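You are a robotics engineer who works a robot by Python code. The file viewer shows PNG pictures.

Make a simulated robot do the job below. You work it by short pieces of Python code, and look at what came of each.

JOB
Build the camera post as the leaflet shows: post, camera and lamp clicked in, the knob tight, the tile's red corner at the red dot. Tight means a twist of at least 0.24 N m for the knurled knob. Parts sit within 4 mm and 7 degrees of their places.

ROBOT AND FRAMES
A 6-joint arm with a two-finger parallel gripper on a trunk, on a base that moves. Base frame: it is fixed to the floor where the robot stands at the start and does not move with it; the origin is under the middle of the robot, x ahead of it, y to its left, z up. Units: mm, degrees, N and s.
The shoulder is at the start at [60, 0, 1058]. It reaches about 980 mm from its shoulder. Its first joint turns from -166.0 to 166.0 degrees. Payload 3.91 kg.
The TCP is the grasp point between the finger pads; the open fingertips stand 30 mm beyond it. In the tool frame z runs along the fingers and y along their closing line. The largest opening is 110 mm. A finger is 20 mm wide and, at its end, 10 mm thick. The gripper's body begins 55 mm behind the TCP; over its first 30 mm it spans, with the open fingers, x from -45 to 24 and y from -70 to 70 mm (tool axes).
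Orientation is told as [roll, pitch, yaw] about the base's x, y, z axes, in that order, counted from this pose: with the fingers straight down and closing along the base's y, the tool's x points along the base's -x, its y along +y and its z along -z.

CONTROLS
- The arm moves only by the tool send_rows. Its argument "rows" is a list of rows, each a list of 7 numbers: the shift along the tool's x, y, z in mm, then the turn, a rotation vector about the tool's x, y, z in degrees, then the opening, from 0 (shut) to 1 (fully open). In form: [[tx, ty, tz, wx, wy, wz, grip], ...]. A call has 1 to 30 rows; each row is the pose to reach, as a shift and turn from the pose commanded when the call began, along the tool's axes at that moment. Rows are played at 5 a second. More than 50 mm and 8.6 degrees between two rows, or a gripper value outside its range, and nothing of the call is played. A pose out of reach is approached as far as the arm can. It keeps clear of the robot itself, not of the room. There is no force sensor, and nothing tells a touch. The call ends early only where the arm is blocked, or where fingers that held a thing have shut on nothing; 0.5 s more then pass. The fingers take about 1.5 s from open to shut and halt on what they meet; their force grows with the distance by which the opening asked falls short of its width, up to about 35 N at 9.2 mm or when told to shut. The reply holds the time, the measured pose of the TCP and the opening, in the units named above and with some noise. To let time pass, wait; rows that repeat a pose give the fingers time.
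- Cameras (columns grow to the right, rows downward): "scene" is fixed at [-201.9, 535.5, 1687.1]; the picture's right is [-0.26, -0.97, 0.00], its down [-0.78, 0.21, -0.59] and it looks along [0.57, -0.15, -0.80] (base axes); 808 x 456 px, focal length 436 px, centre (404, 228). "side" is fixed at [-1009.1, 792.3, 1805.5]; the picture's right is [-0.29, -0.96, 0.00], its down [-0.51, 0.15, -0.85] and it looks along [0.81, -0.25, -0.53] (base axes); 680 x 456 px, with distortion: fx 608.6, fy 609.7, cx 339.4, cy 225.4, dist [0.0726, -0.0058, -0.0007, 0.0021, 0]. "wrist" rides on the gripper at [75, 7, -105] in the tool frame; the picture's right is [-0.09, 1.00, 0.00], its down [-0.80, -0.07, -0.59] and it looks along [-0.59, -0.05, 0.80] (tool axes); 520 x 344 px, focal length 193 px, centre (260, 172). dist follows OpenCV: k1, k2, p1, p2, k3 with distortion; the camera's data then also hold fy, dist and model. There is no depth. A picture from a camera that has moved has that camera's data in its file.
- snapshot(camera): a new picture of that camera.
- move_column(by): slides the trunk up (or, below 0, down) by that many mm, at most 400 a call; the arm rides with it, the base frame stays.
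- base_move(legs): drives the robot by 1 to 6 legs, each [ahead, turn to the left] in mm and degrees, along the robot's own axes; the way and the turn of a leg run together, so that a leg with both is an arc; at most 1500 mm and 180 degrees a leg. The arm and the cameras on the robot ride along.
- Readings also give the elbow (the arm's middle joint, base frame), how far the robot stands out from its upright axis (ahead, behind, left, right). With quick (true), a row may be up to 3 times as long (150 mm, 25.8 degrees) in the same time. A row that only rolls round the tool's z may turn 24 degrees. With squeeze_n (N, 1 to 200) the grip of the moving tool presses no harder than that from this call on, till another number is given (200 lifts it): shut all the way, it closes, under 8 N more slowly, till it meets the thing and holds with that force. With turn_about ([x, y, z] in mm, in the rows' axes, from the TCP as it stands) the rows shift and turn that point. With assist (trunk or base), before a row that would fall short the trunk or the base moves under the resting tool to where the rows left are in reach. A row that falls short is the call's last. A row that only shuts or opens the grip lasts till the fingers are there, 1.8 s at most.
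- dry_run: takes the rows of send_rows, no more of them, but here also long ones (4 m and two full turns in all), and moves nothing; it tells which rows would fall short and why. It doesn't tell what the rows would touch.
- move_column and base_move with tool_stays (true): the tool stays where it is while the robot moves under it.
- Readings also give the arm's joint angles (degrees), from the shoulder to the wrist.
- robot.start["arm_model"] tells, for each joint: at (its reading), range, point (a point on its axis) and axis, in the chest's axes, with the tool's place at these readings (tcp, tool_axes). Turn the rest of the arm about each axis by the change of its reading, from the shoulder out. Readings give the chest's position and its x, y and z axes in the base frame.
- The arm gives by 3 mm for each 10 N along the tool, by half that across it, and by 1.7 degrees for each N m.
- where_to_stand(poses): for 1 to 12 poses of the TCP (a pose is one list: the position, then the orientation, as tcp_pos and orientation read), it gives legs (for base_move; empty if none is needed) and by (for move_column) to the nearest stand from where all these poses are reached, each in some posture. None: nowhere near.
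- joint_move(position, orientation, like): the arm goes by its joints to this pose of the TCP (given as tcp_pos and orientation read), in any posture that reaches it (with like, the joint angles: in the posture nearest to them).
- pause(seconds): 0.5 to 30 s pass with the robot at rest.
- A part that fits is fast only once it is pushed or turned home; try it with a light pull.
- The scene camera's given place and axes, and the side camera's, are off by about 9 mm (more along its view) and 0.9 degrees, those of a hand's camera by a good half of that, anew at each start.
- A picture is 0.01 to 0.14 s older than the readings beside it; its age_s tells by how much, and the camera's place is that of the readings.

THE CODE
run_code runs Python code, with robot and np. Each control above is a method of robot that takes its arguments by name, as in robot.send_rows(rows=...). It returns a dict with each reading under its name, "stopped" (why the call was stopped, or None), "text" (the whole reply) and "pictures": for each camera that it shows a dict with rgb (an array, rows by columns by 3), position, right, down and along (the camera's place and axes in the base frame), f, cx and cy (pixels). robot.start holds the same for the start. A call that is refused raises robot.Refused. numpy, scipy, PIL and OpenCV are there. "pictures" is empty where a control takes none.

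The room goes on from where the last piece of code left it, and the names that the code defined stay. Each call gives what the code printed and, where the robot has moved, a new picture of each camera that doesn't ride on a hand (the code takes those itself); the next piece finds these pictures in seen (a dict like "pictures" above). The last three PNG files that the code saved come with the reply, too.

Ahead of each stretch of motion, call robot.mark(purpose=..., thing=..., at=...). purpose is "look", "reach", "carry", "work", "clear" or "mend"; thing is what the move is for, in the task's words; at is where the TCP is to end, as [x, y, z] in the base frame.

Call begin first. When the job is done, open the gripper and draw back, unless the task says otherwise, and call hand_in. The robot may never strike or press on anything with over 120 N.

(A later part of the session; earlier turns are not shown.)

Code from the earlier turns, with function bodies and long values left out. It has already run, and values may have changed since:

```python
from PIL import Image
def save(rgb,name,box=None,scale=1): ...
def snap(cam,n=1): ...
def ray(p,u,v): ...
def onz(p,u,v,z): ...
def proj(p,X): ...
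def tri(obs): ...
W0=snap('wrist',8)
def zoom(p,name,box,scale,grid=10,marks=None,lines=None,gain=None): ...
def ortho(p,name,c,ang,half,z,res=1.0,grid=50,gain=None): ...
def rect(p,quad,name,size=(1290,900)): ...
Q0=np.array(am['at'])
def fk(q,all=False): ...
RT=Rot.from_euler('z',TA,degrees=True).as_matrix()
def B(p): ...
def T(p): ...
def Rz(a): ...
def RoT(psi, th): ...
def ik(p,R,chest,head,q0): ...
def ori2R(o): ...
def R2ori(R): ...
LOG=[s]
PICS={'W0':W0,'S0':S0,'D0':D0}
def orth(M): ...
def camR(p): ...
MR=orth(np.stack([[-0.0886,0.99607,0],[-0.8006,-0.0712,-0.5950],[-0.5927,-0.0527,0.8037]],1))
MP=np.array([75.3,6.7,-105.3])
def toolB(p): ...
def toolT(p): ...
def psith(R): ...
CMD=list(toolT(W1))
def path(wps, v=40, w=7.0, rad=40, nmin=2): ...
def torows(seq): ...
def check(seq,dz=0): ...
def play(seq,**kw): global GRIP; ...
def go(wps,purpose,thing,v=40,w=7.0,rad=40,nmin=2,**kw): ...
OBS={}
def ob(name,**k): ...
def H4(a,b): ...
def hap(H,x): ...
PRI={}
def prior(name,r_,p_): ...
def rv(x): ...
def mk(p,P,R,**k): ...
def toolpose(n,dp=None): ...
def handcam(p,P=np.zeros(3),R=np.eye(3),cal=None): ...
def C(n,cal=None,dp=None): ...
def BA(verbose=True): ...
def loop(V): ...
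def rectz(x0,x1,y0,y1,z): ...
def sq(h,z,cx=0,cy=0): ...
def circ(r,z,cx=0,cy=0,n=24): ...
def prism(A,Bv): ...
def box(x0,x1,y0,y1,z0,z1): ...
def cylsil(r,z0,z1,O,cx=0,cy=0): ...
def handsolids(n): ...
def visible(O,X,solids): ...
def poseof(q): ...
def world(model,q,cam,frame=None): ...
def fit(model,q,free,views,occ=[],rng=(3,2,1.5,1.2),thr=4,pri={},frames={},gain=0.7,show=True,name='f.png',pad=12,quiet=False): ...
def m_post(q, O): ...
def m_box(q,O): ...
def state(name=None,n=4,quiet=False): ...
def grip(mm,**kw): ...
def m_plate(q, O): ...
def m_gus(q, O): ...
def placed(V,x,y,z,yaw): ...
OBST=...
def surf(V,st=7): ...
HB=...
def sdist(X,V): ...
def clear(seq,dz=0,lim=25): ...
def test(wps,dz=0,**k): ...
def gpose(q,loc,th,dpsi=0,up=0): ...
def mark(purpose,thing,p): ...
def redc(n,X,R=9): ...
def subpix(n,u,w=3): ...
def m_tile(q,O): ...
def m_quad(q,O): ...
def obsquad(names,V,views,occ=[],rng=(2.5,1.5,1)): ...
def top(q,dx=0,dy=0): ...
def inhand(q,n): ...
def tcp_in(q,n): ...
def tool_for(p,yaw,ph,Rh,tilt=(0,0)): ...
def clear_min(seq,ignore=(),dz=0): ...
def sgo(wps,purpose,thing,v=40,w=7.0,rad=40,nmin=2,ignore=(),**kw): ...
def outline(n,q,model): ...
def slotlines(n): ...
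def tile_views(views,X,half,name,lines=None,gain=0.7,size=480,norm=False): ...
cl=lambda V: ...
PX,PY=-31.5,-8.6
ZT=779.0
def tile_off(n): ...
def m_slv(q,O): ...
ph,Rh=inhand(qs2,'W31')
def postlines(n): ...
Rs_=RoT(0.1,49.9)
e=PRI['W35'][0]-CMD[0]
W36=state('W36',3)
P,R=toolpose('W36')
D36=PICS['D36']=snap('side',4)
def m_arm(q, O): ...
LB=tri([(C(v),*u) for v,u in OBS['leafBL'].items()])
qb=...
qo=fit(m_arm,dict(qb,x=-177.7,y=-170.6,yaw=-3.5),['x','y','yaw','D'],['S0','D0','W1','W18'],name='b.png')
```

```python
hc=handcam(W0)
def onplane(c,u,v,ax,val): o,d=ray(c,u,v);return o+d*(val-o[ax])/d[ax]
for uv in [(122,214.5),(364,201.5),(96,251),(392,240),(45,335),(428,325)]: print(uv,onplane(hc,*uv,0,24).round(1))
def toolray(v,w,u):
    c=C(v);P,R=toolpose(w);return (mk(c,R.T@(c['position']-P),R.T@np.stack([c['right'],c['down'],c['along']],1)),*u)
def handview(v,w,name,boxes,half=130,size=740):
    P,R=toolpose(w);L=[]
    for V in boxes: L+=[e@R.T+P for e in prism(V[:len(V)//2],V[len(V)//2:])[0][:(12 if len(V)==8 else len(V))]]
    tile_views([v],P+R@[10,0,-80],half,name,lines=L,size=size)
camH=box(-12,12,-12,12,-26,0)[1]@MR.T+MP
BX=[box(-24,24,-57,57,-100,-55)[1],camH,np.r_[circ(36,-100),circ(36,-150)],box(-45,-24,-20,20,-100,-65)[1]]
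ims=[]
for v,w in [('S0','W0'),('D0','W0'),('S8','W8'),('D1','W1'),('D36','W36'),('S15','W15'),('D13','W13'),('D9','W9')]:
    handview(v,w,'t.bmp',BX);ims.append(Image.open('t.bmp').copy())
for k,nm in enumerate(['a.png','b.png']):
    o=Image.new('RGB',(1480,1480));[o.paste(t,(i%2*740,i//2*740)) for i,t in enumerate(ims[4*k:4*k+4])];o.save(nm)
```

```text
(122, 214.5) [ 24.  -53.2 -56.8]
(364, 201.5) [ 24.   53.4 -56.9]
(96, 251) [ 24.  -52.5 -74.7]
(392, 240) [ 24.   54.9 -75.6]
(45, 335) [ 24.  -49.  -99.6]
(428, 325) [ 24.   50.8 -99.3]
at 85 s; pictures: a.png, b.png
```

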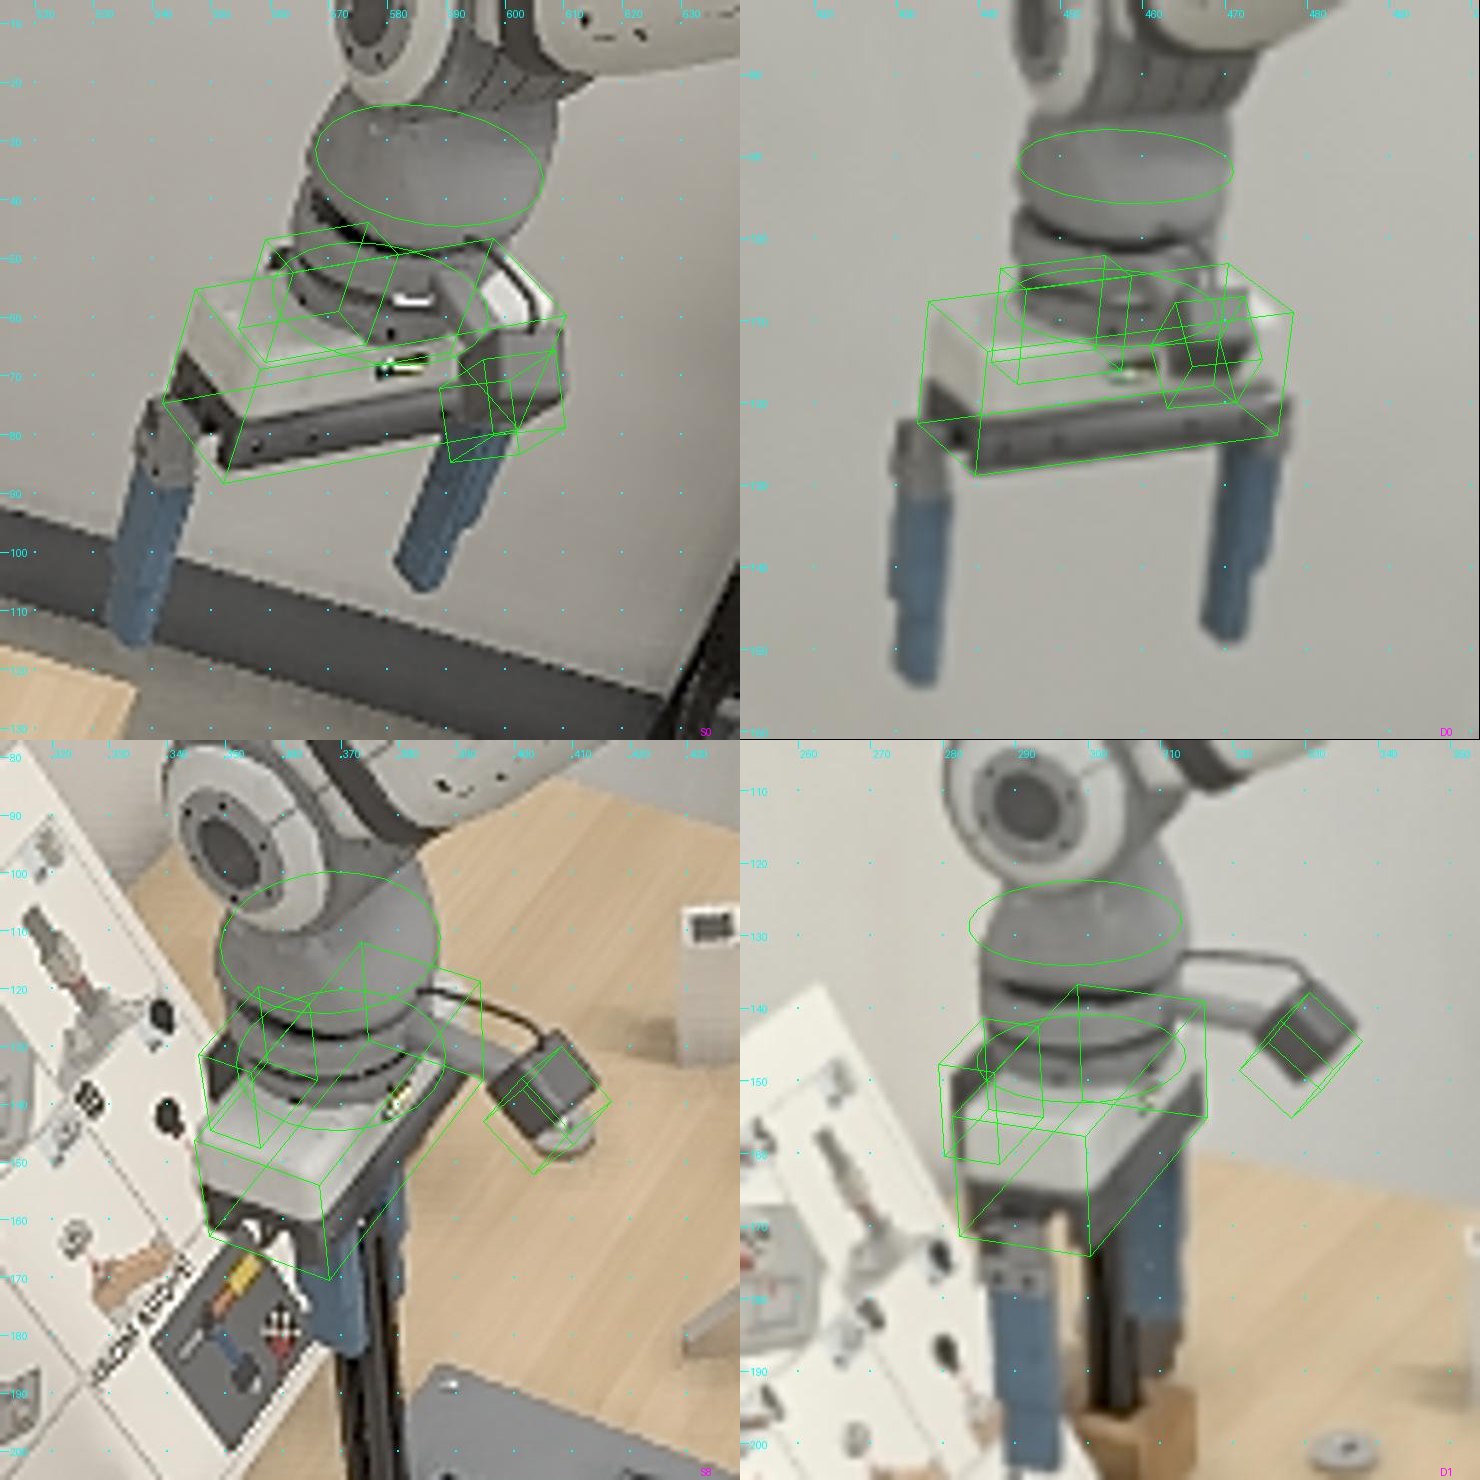

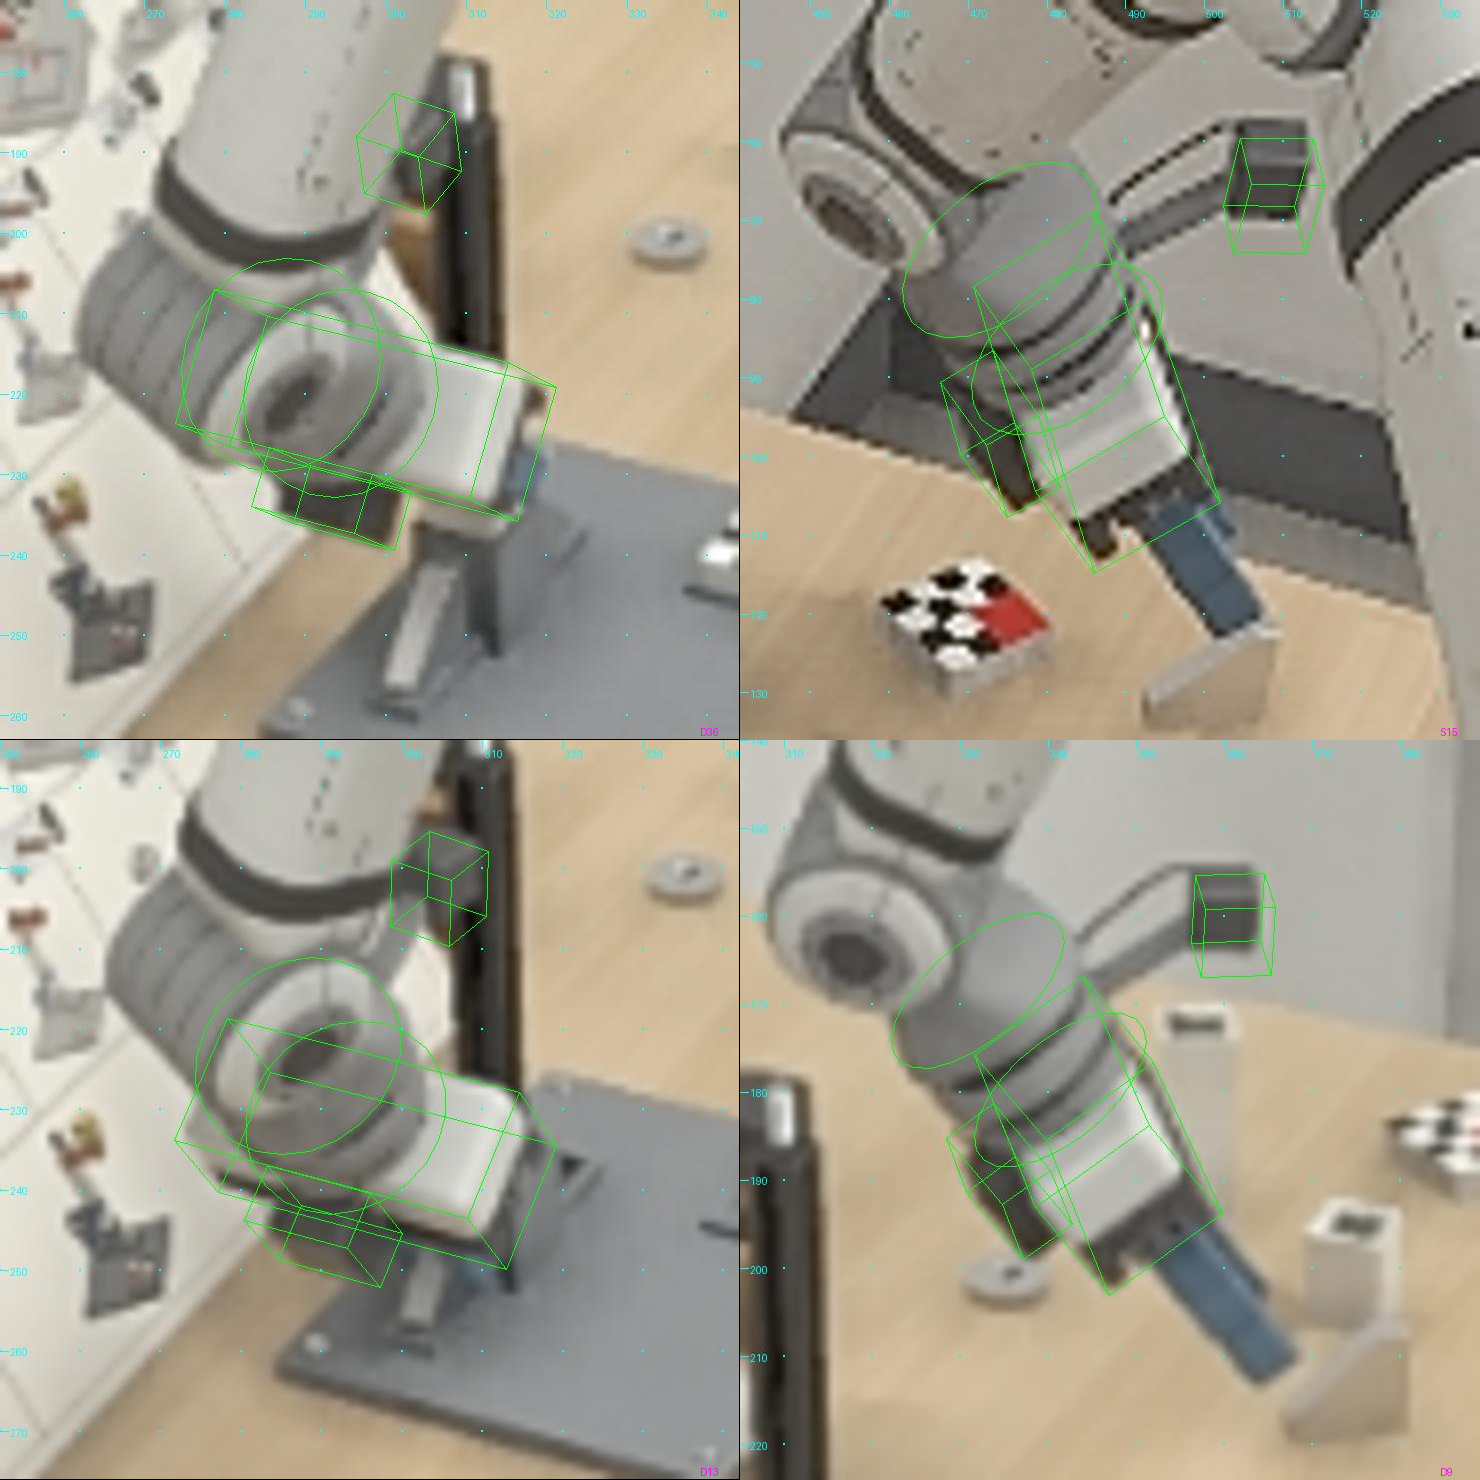

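```python
from scipy.spatial import cKDTree
HB0=HB
camH=box(-12,12,-12,12,-31,-4)[1]@MR.T+MP
HB=dict(body=np.r_[surf(box(-24,24,-56,56,-102,-55)[1],4),surf(box(-46,-24,-21,21,-104,-63)[1],4)],cam=np.r_[surf(camH,4),surf(np.array([[30,-4,-115],[75,0,-108],[75,14,-108],[30,10,-115],[30,-4,-150],[75,0,-150],[75,14,-150],[30,10,-150.]]),4)],
        wrist=np.concatenate([circ(38,z,n=48) for z in np.arange(-102,-200,-5)]))
OBST['leaf']=np.array([[x,y+(x-134)*0.024,z] for x in(-289,135) for y,z in((87,ZT),(240,1046),(245,1044),(94,ZT))])
OBST['leafbase']=box(-292,135,85,290,ZT,ZT+4)[1];OBST['leafstand']=np.array([[x,y,z] for x in(-200,50) for y,z in((88,ZT),(225,1020),(290,ZT))])
OBST['short']=placed(box(-15,15,-15,15,0,40)[1],PX,PY,842,0)
edge=np.linspace([-287,78,ZT],[-290,230,1046],200);kt=cKDTree(np.concatenate([edge+[dx,dy,0] for dx in np.arange(0,60,3) for dy in(0,3)]))
kp=cKDTree(np.r_[surf(OBST['post'],2),surf(OBST['stud'],2)])
L=LOG[-1];ch=np.array(L['chest position']);hd=54.8
for d in(36,42,48,54):
  for th in(0,6,12,18):
    R=RoT(0,th);lo=np.array([-d,0,2.5+10*np.sin(np.radians(th))])-30*R[:,2]
    p1,R1=gpose(qb,lo,th);p2,R2=gpose(dict(x=PX,y=PY,z=882,yaw=90),lo,th)
    q,e=ik(B(p1),RT@R1,ch,hd,Q0);J=T(fk(q,True)[2]@Rz(hd).T+ch)
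    a={k:round(kt.query(V@R1.T+p1)[0].min()) for k,V in HB.items()};a['wj']=round(kt.query(np.linspace(J[3],J[5],30))[0].min()-55)
    b={k:round(kp.query(V@R2.T+p2)[0].min()) for k,V in HB.items()}
    print(d,th,a,b)
```

```text
36 0 {'body': 10, 'cam': 96, 'wrist': 39, 'wj': 53} {'body': 3, 'cam': 5, 'wrist': 1}
36 6 {'body': 7, 'cam': 87, 'wrist': 31, 'wj': 34} {'body': 12, 'cam': 9, 'wrist': 9}
36 12 {'body': 4, 'cam': 77, 'wrist': 26, 'wj': 15} {'body': 21, 'cam': 14, 'wrist': 23}
36 18 {'body': 4, 'cam': 68, 'wrist': 18, 'wj': 1} {'body': 31, 'cam': 17, 'wrist': 38}
42 0 {'body': 8, 'cam': 92, 'wrist': 36, 'wj': 48} {'body': 9, 'cam': 4, 'wrist': 1}
42 6 {'body': 6, 'cam': 83, 'wrist': 29, 'wj': 29} {'body': 18, 'cam': 8, 'wrist': 15}
42 12 {'body': 4, 'cam': 73, 'wrist': 24, 'wj': 12} {'body': 27, 'cam': 14, 'wrist': 29}
42 18 {'body': 4, 'cam': 65, 'wrist': 15, 'wj': -2} {'body': 37, 'cam': 17, 'wrist': 43}
48 0 {'body': 7, 'cam': 88, 'wrist': 33, 'wj': 43} {'body': 15, 'cam': 3, 'wrist': 7}
48 6 {'body': 4, 'cam': 79, 'wrist': 27, 'wj': 25} {'body': 24, 'cam': 8, 'wrist': 21}
48 12 {'body': 4, 'cam': 70, 'wrist': 22, 'wj': 8} {'body': 33, 'cam': 12, 'wrist': 35}
48 18 {'body': 4, 'cam': 62, 'wrist': 13, 'wj': -5} {'body': 43, 'cam': 17, 'wrist': 48}
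54 0 {'body': 6, 'cam': 84, 'wrist': 30, 'wj': 39} {'body': 21, 'cam': 2, 'wrist': 13}
54 6 {'body': 3, 'cam': 75, 'wrist': 25, 'wj': 21} {'body': 30, 'cam': 8, 'wrist': 26}
54 12 {'body': 4, 'cam': 66, 'wrist': 20, 'wj': 5} {'body': 39, 'cam': 10, 'wrist': 40}
54 18 {'body': 4, 'cam': 59, 'wrist': 12, 'wj': -8} {'body': 49, 'cam': 19, 'wrist': 54}
at 85 s; pictures: none, as the robot has not moved
```

```python
for k,q_ in(('blue',qb),('orange',qo)):
    for i,V in enumerate(m_arm(q_,None)[1]): OBST[k+str(i)]=placed(V,q_['x'],q_['y'],ZT,q_['yaw'])
OBST['lamp']=placed(box(-20,20,-32,32,0,56)[1],-275.5,-58,ZT,-15)
th=10;AL=np.array([-40,0,2.5+10*np.sin(np.radians(th))])-30*RoT(0,th)[:,2];print(AL)
mark('clear','short sleeve',(-100,-15,900));r=grip(50);HELD=None
wp=[((-100,-14,900),RoT(-3,48),52),((-300,-20,915),RoT(-70,20)),gpose(qb,AL+[12,-14,0],th,up=42)+(56,)]
r=sgo(wp,'reach','blue arm',w=8)
W37=state('W37',5)
qb=fit(m_arm,qb,['x','y','yaw','h','D','e','w','p'],['W37'],name='a.png',rng=(4,3,2,1.2));print(tcp_in(qb,'W37'))
zoom(W37,'w.png',(0,0,520,260),2.8,20,lines=[proj(C('W37'),edge[:90])])
```

```text
[-45.20944533   0.          33.78071437]
clearances: ['body-leaf 18@94%', 'finger-socket 14@0%', 'finger-post 12@8%', 'finger-gL 22@0%', 'finger-short 7@11%', 'finger-blue0 24@99%', 'finger-blue1 24@99%', 'arm-leaf 13@100%']
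rows 17 end q [-18.  55.   0.  73.   7.  60.  32.] margin [146.  63.  99.  29. 106.  47. 140.] min|q6| 59.0 err 0.0
W37 t 89.3 tcp [-373.3  118.8  854.2] [-101.86   10.08   -0.23] err [-1.6  1.1 -0.5] [-0.12 -0.21 -0.01] (rd [-1.9  1.7 -0.9] ) open 56.2 q [-17.8, 55.4, 0.0, 72.7, 6.6, 60.4, 32.7] chest [81.6, 98.2, 1058.0]
x=-363.94(0.05) y=81.82(0.06) yaw=-101.57(0.07) h=16.14(0.05) D=85.17(0.15) e=14.59(0.09) w=6.92(0.06) p=5.42(0.26) | n 353 med px 0.19
(array([-34.32, -16.57,  75.25]), array([-0.29, 10.08, -0.23]))
at 89 s; pictures: scene, side, a.png, w.png
```

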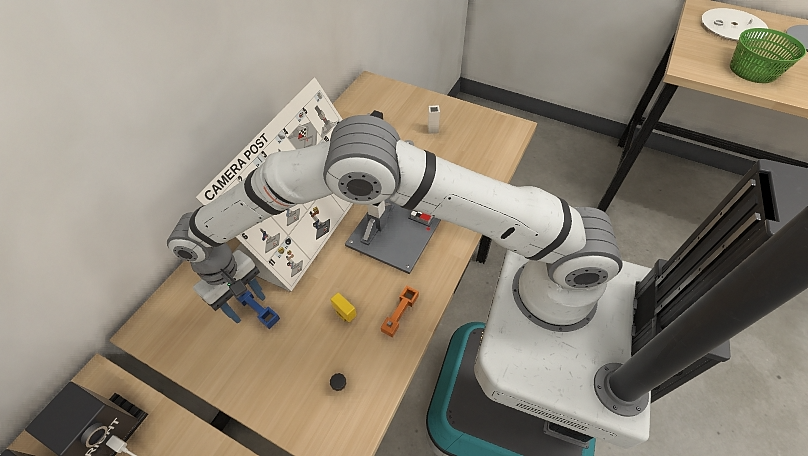

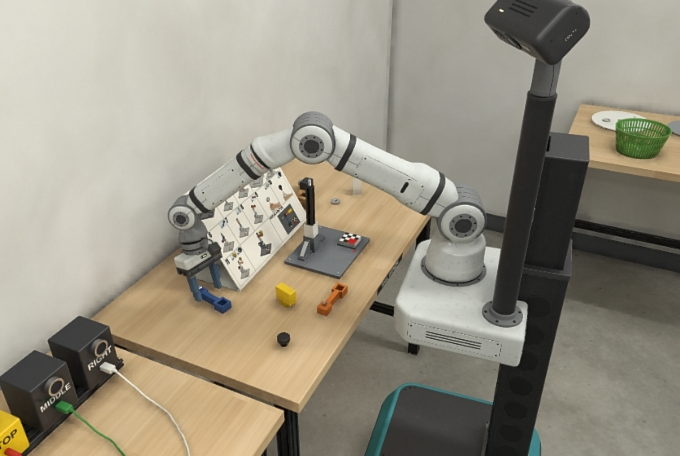

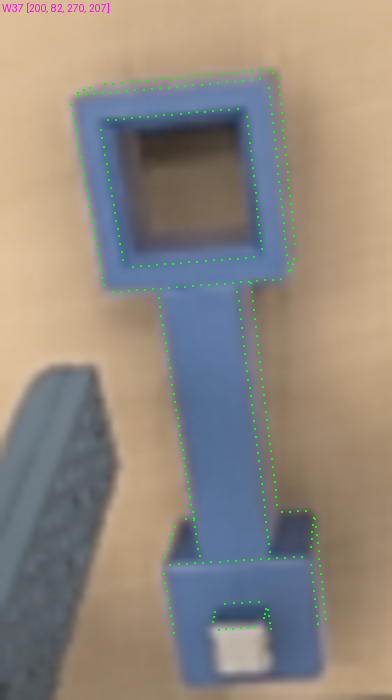

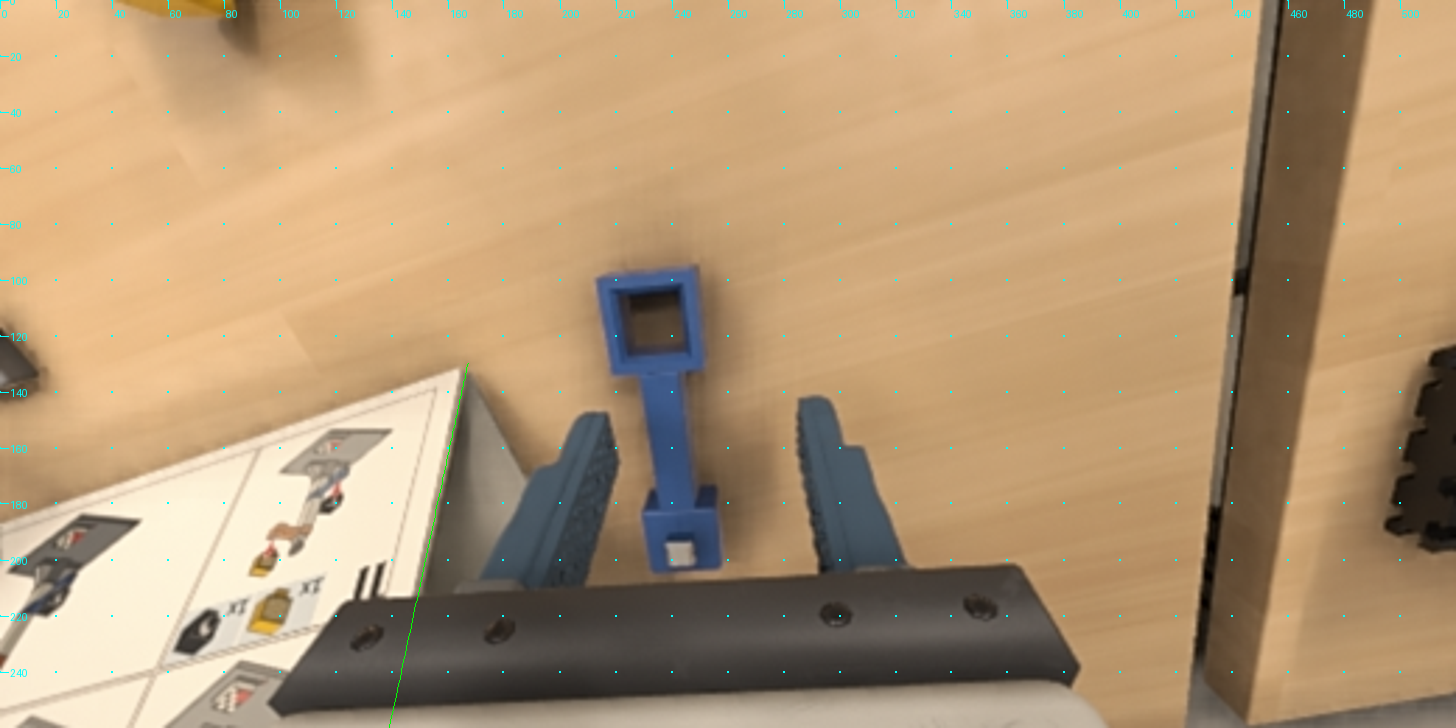

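```python
def exact(seq):
    L=LOG[-1];q=np.array(L['joint angles']);ch=np.array(L['chest position']);m={}
    for p,R,g in seq:
        q,e=ik(B(p),RT@R,ch,54.8,q);J=T(fk(q,True)[2]@Rz(54.8).T+ch)
        for nm,tr in(('leaf',kt),('post',kp)):
            for k,V in HB.items(): m[k+'-'+nm]=min(m.get(k+'-'+nm,999),round(tr.query(V@R.T+p)[0].min()))
            m['arm-'+nm]=min(m.get('arm-'+nm,999),round(tr.query(np.linspace(J[3],J[5],30))[0].min()-55))
    print('exact',m);return min(m.values())
wp=[gpose(qb,AL+[0,-10.5,0.7],th)]
assert exact(path(wp,14))>10
r=sgo(wp,'reach','blue arm',v=14,ignore=('arm-leaf','body-leaf'))
W38=state('W38',3)
q_=fit(m_arm,qb,['x','y','yaw'],['W38'],show=False);l_=tcp_in(q_,'W38');print(l_)
assert abs(l_[0][0]-AL[0])<3
r=grip(0);W39=state('W39',4);P,R=toolpose('W39')
c0=P-placed(np.array([l_[0][0],0,0]),0,0,0,q_['yaw'])
qb2=fit(m_arm,dict(q_,x=c0[0],y=c0[1]),['x','y','yaw'],['W39'],name='a.png',rng=(3,2,1.2));print(tcp_in(qb2,'W39'))
zoom(W39,'w.png',(0,0,520,260),2.8,20,lines=[proj(C('W39'),edge[:70])])
for i in range(4): OBST.pop('blue%d'%i)
ph,Rh=inhand(qb2,'W39');HELD=np.concatenate([surf(V) for V in m_arm(qb2,None)[1]])@Rh.T+ph
pt,Rt=tool_for((PX,PY,1034),89.9,ph,Rh);print(pt,psith(Rt))
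wp=[(CMD[0]+[-10,-22,45],CMD[1]),((-340,0,960),RoT(-130,10)),((-200,-70,1065),RoT(-200,10)),(pt+[-15,0,22],RoT(-266,10)),(pt,Rt)]
test(wp,w=8);exact(path(wp,w=8))
test(wp+[(pt-[0,0,152],Rt)],w=8);exact(path(wp+[(pt-[0,0,152],Rt)],w=8))
```

```text
exact {'body-leaf': 14, 'cam-leaf': 85, 'wrist-leaf': 36, 'arm-leaf': 26, 'body-post': 290, 'cam-post': 337, 'wrist-post': 313, 'arm-post': 221}
clearances: ['body-leaf 13@90%', 'finger-table 4@90%', 'finger-blue0 8@46%', 'finger-blue1 9@45%', 'finger-blue2 17@97%', 'finger-blue3 24@99%', 'arm-leaf 4@99%']
rows 5 end q [-17.  60.   0.  71.   7.  58.  31.] margin [146.  58.  99.  69. 157.  55. 140.] min|q6| 58.0 err 0.0
W38 t 90.7 tcp [-365.1  129.3  813.5] [-101.64   10.03   -0.18] err [0.1 1.1 0.1] [-0.07 -0.17 -0.07] (rd [-0.   0.6  0.3] ) open 56.2 q [-16.8, 59.9, 0.0, 70.4, 6.6, 58.1, 31.4] chest [81.7, 98.2, 1058.0]
x=-363.50(0.03) y=81.83(0.03) yaw=-101.45(0.05) | n 409 med px 0.2
(array([-46.2 , -10.96,  34.54]), array([-0.19, 10.03, -0.18]))
W39 t 91.9 tcp [-364.8  129.   813.7] [-101.64   10.03   -0.19] err [0.4 0.8 0.3] [-0.07 -0.17 -0.07] (rd [0.2 0.3 0.5] ) open 13.1 q [-16.8, 59.8, 0.0, 70.5, 6.6, 58.1, 31.4] chest [81.7, 98.2, 1058.0]
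x=-373.67(0.03) y=83.87(0.03) yaw=-101.70(0.10) | n 288 med px 0.22
(array([-46.01,  -0.44,  34.74]), array([ 0.06, 10.03, -0.19]))
[ -31.14487865  -54.60899372 1068.74083834] [89.96 10.03 -0.19]
rows 25 end q [ 16.   1.   0. 125.   3.  44. 169.] margin [146.  60.  99.  22. 151.  57.   3.] min|q6| 44.0 err 0.0
clearances: ['body-leaf 15@0%', 'finger-table 11@0%', 'held-table 7@1%', 'held-stud 11@98%', 'arm-leaf 9@2%']
exact {'body-leaf': 17, 'cam-leaf': 94, 'wrist-leaf': 41, 'arm-leaf': 36, 'body-post': 108, 'cam-post': 162, 'wrist-post': 155, 'arm-post': 205}
rows 29 end q [ 16.  18.   0. 134.   6.  18. 165.] margin [146.  60.  99.  13. 151.  57.   3.] min|q6| 18.0 err 0.0
clearances: ['body-post 23@92%', 'body-leaf 15@0%', 'cam-stud 12@99%', 'wrist-post 19@98%', 'wrist-stud 24@95%', 'finger-table 11@0%', 'finger-post 22@86%', 'finger-short 16@100%', 'held-table 7@1%', 'held-post -7@86%', 'held-stud -1@85%', 'held-short 0@98%', 'arm-leaf 9@2%']
exact {'body-leaf': 17, 'cam-leaf': 94, 'wrist-leaf': 41, 'arm-leaf': 36, 'body-post': 23, 'cam-post': 13, 'wrist-post': 24, 'arm-post': 69}
at 92 s; pictures: scene, side, a.png, w.png
```

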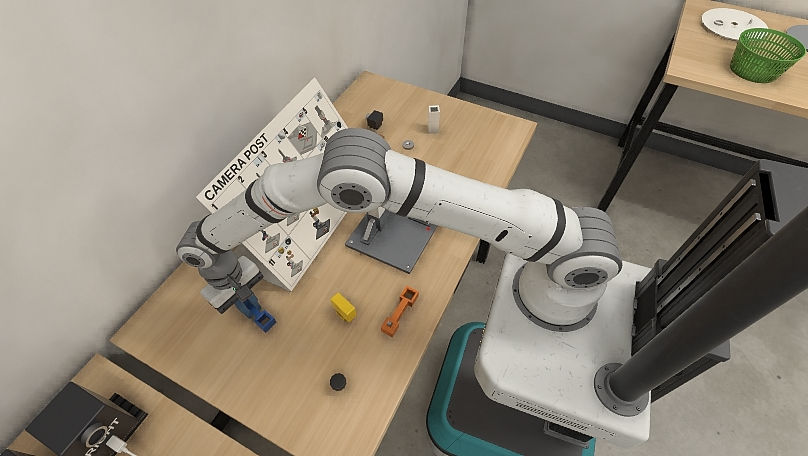

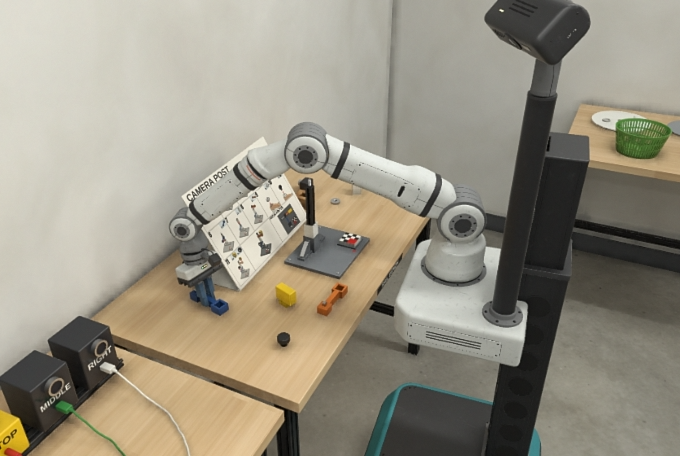

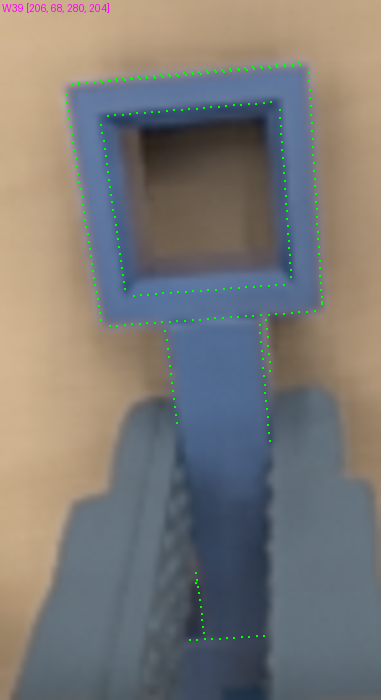

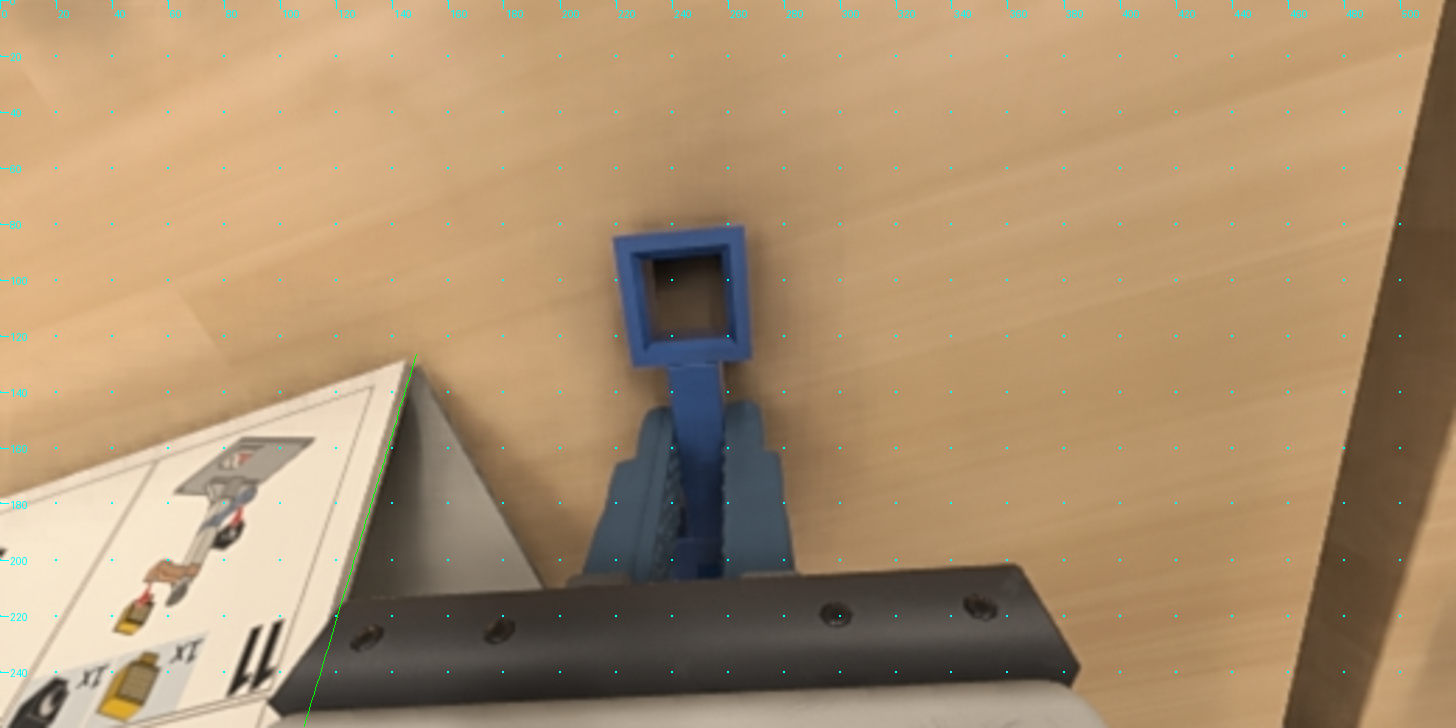

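```python
seq=path(wp,w=8)
d_=robot.dry_run(rows=torows(seq+[(pt-[0,0,80],Rt,0.),(pt-[0,0,154],Rt,0.)]));print(d_['text'])
assert 'every row is in reach' in d_['text']
r=sgo(wp,'carry','blue arm',w=8,ignore=('arm-leaf',));print(r['text'])
W40=state('W40',4);P,R=toolpose('W40');print('ring foot',P+R@ph)
zoom(W40,'b.png',(200,65,290,165),9,10,gain=0.7,lines=postlines('W40'))
zoom(W40,'c.png',(200,65,290,165),9,10,gain=0.7)
```

```text
every row is in reach
clearances: ['body-leaf 15@0%', 'finger-table 11@0%', 'held-table 7@1%', 'held-stud 11@98%', 'arm-leaf 9@2%']
rows 25 end q [ 16.   1.   0. 125.   3.  44. 169.] margin [146.  60.  99.  22. 151.  57.   3.] min|q6| 44.0 err 0.0
clock: 97.4
tcp_pos: [424.9, 401.1, 1069.4]
orientation: [-0.4, 10.2, -132.3]
opening: 13.1
joint angles: [16.3, 0.7, 0.0, 125.3, 2.9, 44.0, 168.9]
elbow: [149.0, 172.5, 1459.0]
joints allow a turn about the tool's z of: [0.0, -340.0]
trunk travel left (down, up): [-483.0, 127.0]
robot x, y, heading: [82.0, 96.8, 54.9]
stands out: [524.0, 260.0, 280.0, 263.0]
chest position: [81.5, 98.0, 1058.0]
chest axes: [[0.5765, 0.8171, 0.0], [-0.8171, 0.5765, -0.0001], [-0.0001, 0.0001, 1.0]]
W40 t 97.4 tcp [ -31.   -55.8 1069.3] [89.77 10.24 -0.33] err [ 0.1 -1.2  0.6] [ 0.21  0.15 -0.19] (rd [ 0.5 -1.1  0.7] ) open 13.1 q [16.3, 0.7, 0.0, 125.3, 2.9, 44.0, 168.9] chest [81.5, 98.0, 1058.0]
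ring foot [ -31.3173198    -9.63702516 1034.77059752]
at 97 s; pictures: scene, side, b.png, c.png
```

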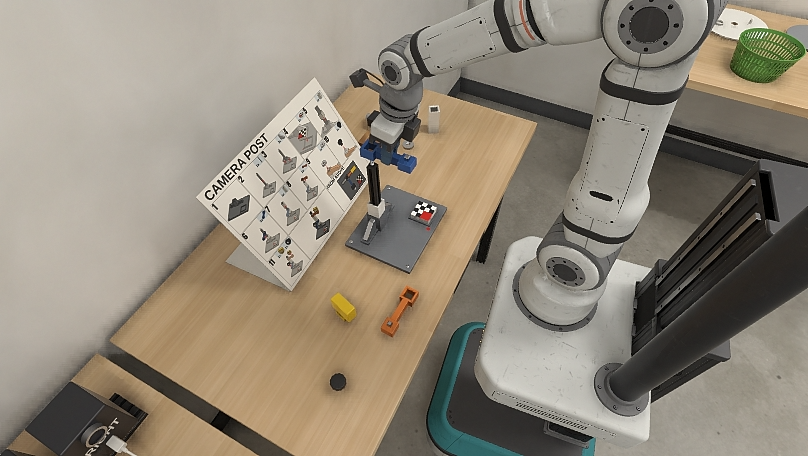

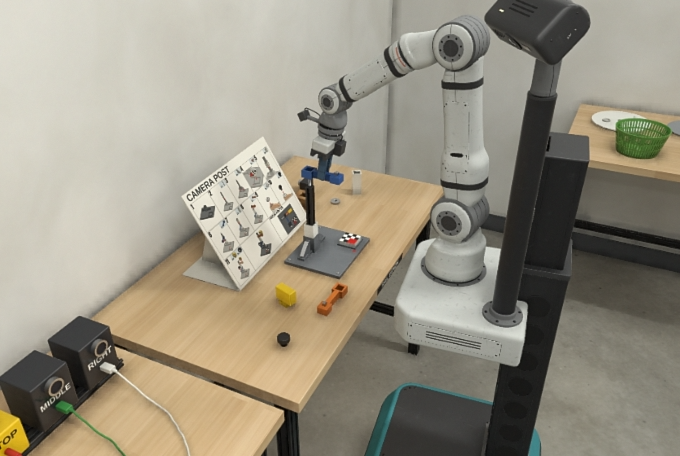

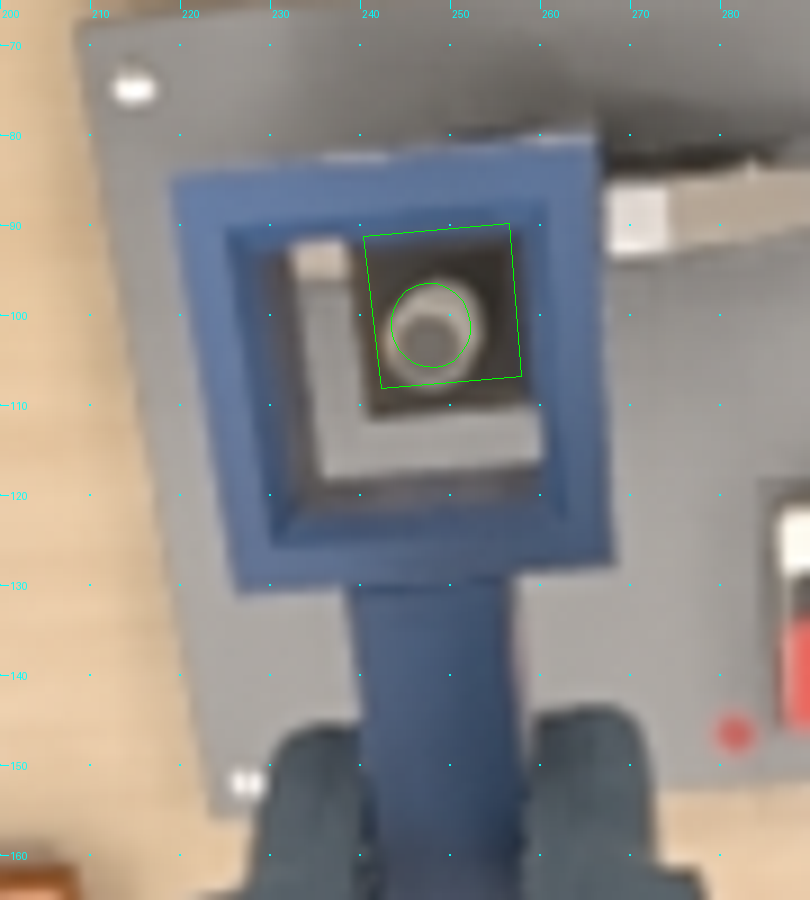

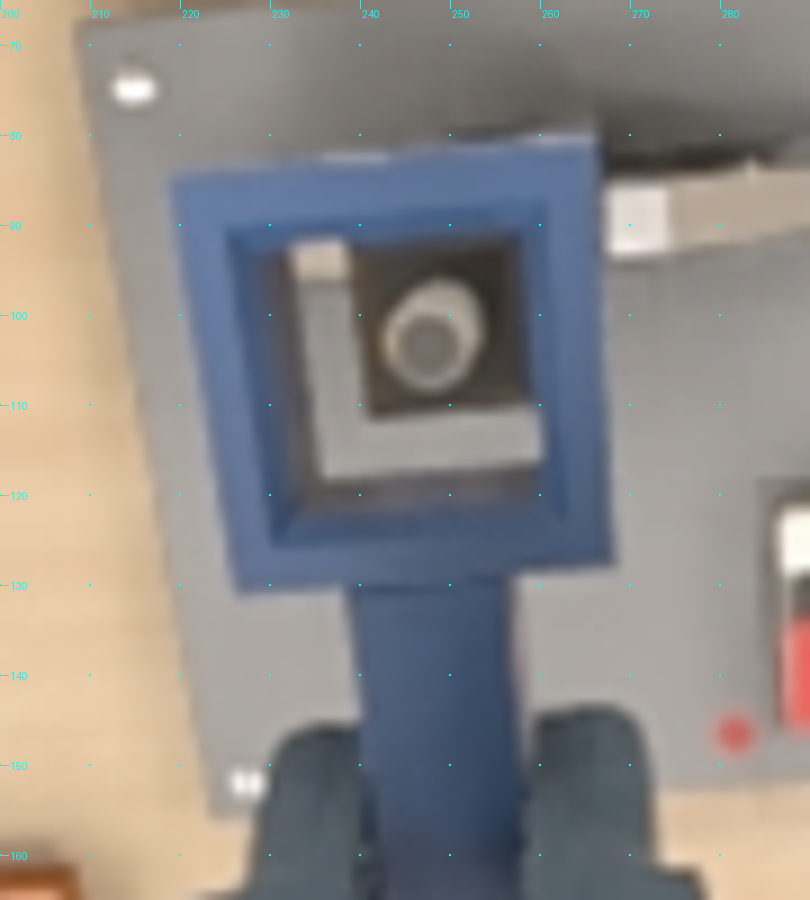

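```python
st=onz(C('W40'),247.5,103.4,1023);print('stud',st,'post corner',onz(C('W40'),240.8,111.5,1001))
d=(st-(P+R@ph))[:2];print(d)
xy=CMD[0][:2]+0.8*d;Rb=rv([-0.1,-0.1,0.1])@CMD[1]
mark('carry','blue arm',(*xy,917))
r=go([((*xy,1060),Rb),((*xy,1022),Rb)],None,None,v=8,rad=3)
state('W41',2);e=PRI['W41'][0]-CMD[0]
zoom(PICS['W41'],'b.png',(200,65,290,165),9,10,gain=0.7)
assert e[2]<2.5
r=go([((*xy,924),Rb)],None,None,v=15)
state('W42',2);e=PRI['W42'][0]-CMD[0]
zoom(PICS['W42'],'w.png',(0,0,520,230),2.8,20)
D42=PICS['D42']=snap('side',4);zoom(D42,'c.png',(275,140,365,265),8,10,gain=0.7)
```

```text
stud [ -32.01051433  -10.36500583 1023.        ] post corner [ -41.53005909  -19.64795359 1001.        ]
[-0.69319453 -0.72798068]
rows 8 end q [ 16.   5.   0. 129.   3.  36. 169.] margin [148.  85.  99.  18. 161.  71.   3.] min|q6| 36.0 err 0.0
W41 t 99.4 tcp [ -31.8  -56.9 1020.9] [90.21  9.94 -0.02] err [-0.1 -1.7 -1.1] [ 0.01 -0.06  0.15] (rd [-0.3 -2.  -0.8] ) open 13.1 q [16.0, 4.9, 0.0, 129.2, 2.8, 36.1, 168.5] chest [81.8, 98.1, 1057.9]
rows 9 end q [ 16.  17.   0. 134.   5.  20. 166.] margin [148.  90.  99.  13. 159.  80.   3.] min|q6| 20.0 err 0.0
W42 t 101.5 tcp [-31.6 -55.7 923.9] [90.12  9.94  0.04] err [ 0.1 -0.5 -0.1] [ 0.01 -0.13  0.06] (rd [ 0.5 -0.5 -0.5] ) open 13.1 q [15.9, 16.7, 0.0, 134.1, 4.8, 19.4, 166.3] chest [81.6, 97.8, 1058.0]
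at 101 s; pictures: scene, side, b.png, w.png, c.png
```

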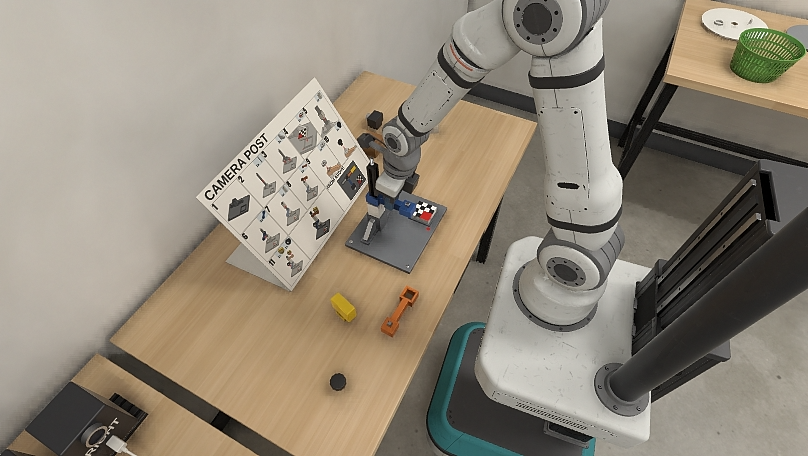

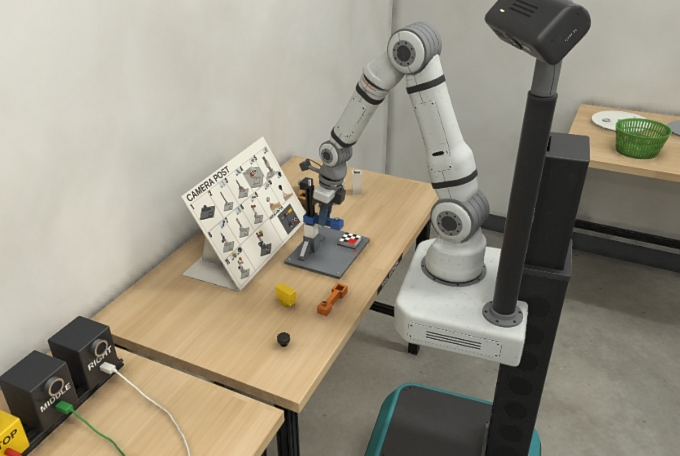

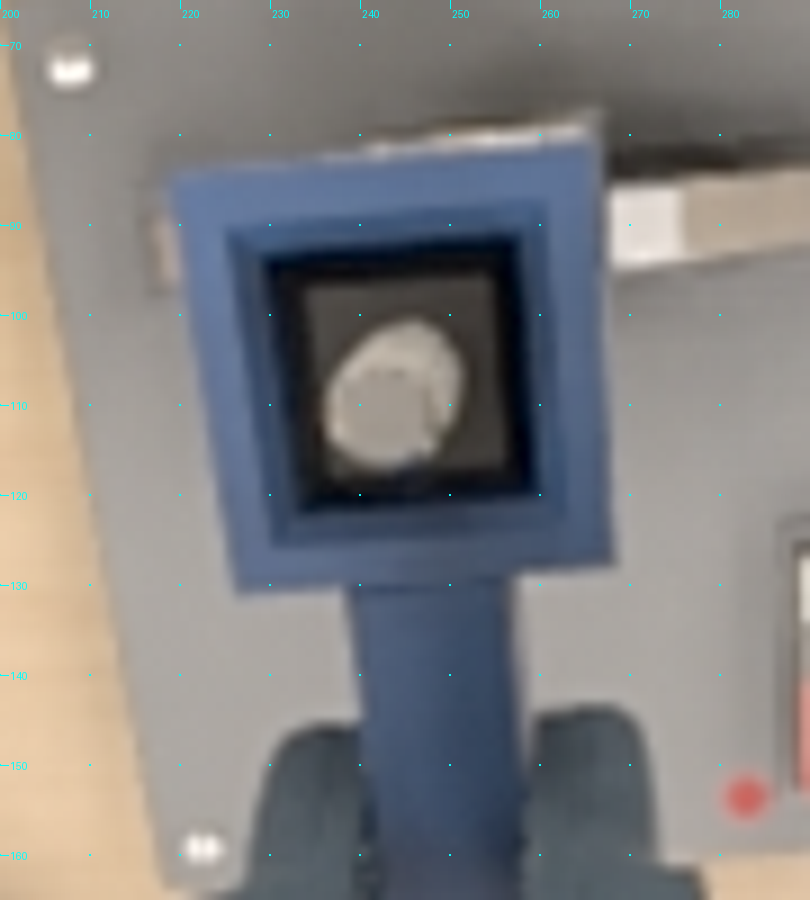

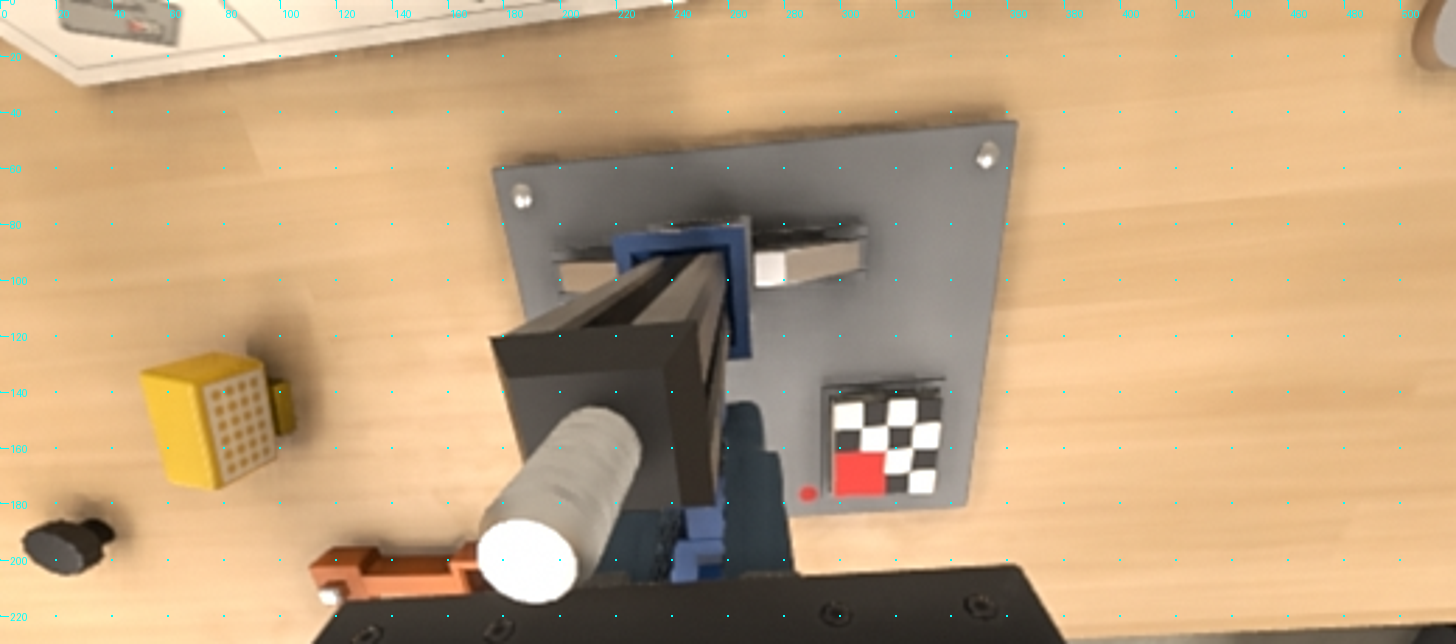

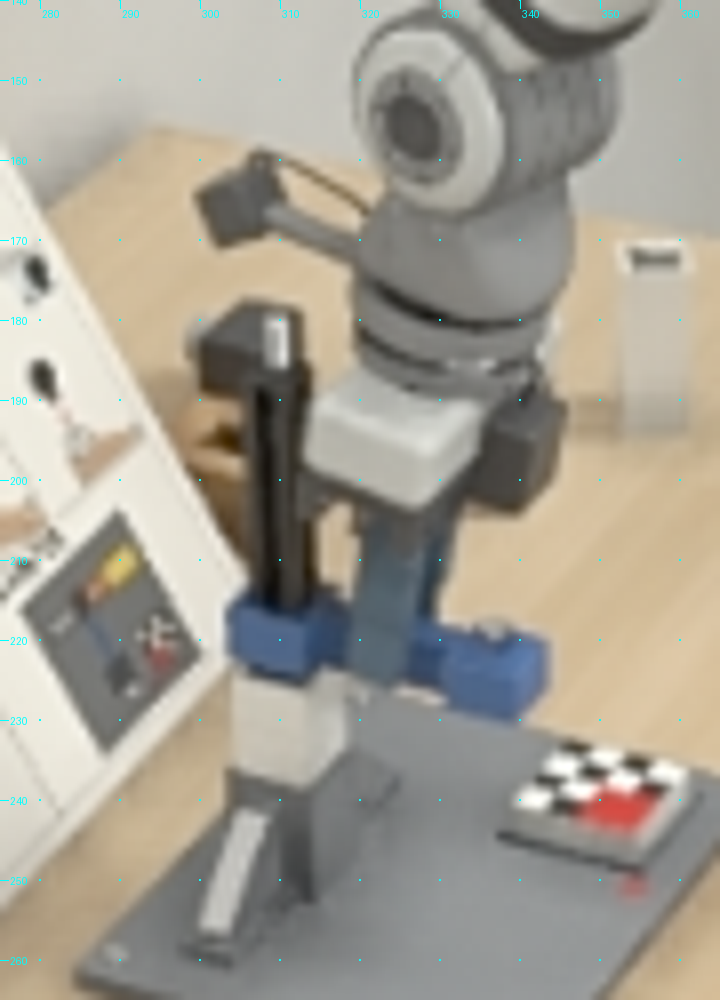

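```python
r=go([((*xy,915.3),Rb)],None,None,v=5)
state('W43',2);P,R=toolpose('W43');print('ring foot',P+R@ph)
assert (P+R@ph)[2]<884.5
mark('clear','blue arm',(xy[0],xy[1]-8,965));r=grip(40);HELD=None
W44=state('W44',3)
for i,V in enumerate(m_arm(qb2,None)[1]): OBST['blue%d'%i]=placed(V,PX,PY,882,90)
qL=dict(x=364.6,y=20.0,z=ZT,yaw=30.3-180,h=15,H=80)
LL=np.array([0,0,82.])
wp=[((xy[0]+2,xy[1]-10,968),RoT(-268,9),44),((170,-70,975),RoT(-215,4)),gpose(qL,LL,0,up=45)+(54,)]
exact(path(wp,w=8))
r=sgo(wp,'reach','long sleeve',w=8)
W45=state('W45',4)
qL=fit(m_slv,qL,['x','y','yaw','h'],['W45'],name='a.png',rng=(4,3,2,1.2));print(tcp_in(qL,'W45'))
S45=PICS['S45']=snap('scene',4);D45=PICS['D45']=snap('side',4);zoom(D45,'c.png',(275,165,375,280),8,10,gain=0.7)
```

```text
rows 4 end q [ 16.  18.   0. 134.   5.  18. 166.] margin [148. 100.  99.  13. 159.  96.   6.] min|q6| 18.0 err 0.0
W43 t 102.4 tcp [-31.9 -56.2 916.1] [90.25  9.94 -0.14] err [-0.2 -1.   0.8] [0.01 0.05 0.19] (rd [ 0.  -0.9  0.2] ) open 13.1 q [16.0, 17.7, 0.0, 134.4, 5.4, 18.1, 165.5] chest [81.7, 98.1, 1057.9]
ring foot [-32.42519038 -10.22379044 881.26105583]
W44 t 103.2 tcp [-31.8 -56.1 915.7] [90.26  9.95 -0.14] err [-0.1 -0.9  0.4] [0.01 0.05 0.2 ] (rd [ 0.1 -0.9 -0.2] ) open 40.4 q [16.0, 17.8, 0.0, 134.4, 5.4, 18.1, 165.5] chest [81.6, 98.1, 1058.0]
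exact {'body-leaf': 255, 'cam-leaf': 272, 'wrist-leaf': 294, 'arm-leaf': 326, 'body-post': 26, 'cam-post': 27, 'wrist-post': 30, 'arm-post': 82}
clearances: ['body-post 25@2%', 'cam-stud 15@0%', 'wrist-post 24@0%', 'finger-post 24@1%', 'finger-long 16@97%', 'finger-short 18@1%', 'finger-blue0 17@1%', 'finger-blue1 13@7%', 'finger-blue2 13@7%', 'finger-blue3 18@13%']
rows 18 end q [51. 49.  0. 75. -0. 55. 16.] margin [113.  69.  99.  13. 156.  60.   6.] min|q6| 21.0 err 0.0
W45 t 107.3 tcp [363.3  20.4 905.9] [-149.7     0.09   -0.13] err [-1.3  0.4 -0.1] [-0.15  0.01 -0.  ] (rd [-0.9  0.4 -0.5] ) open 53.8 q [50.6, 49.5, 0.0, 75.0, -0.1, 55.6, 15.9] chest [81.6, 98.2, 1058.0]
x=364.07(0.09) y=18.70(0.05) yaw=-150.54(0.23) h=15.09(0.04) | n 167 med px 0.1
(array([ -0.14,  -1.82, 126.86]), array([ 0.84,  0.09, -0.13]))
at 107 s; pictures: scene, side, a.png, c.png
```

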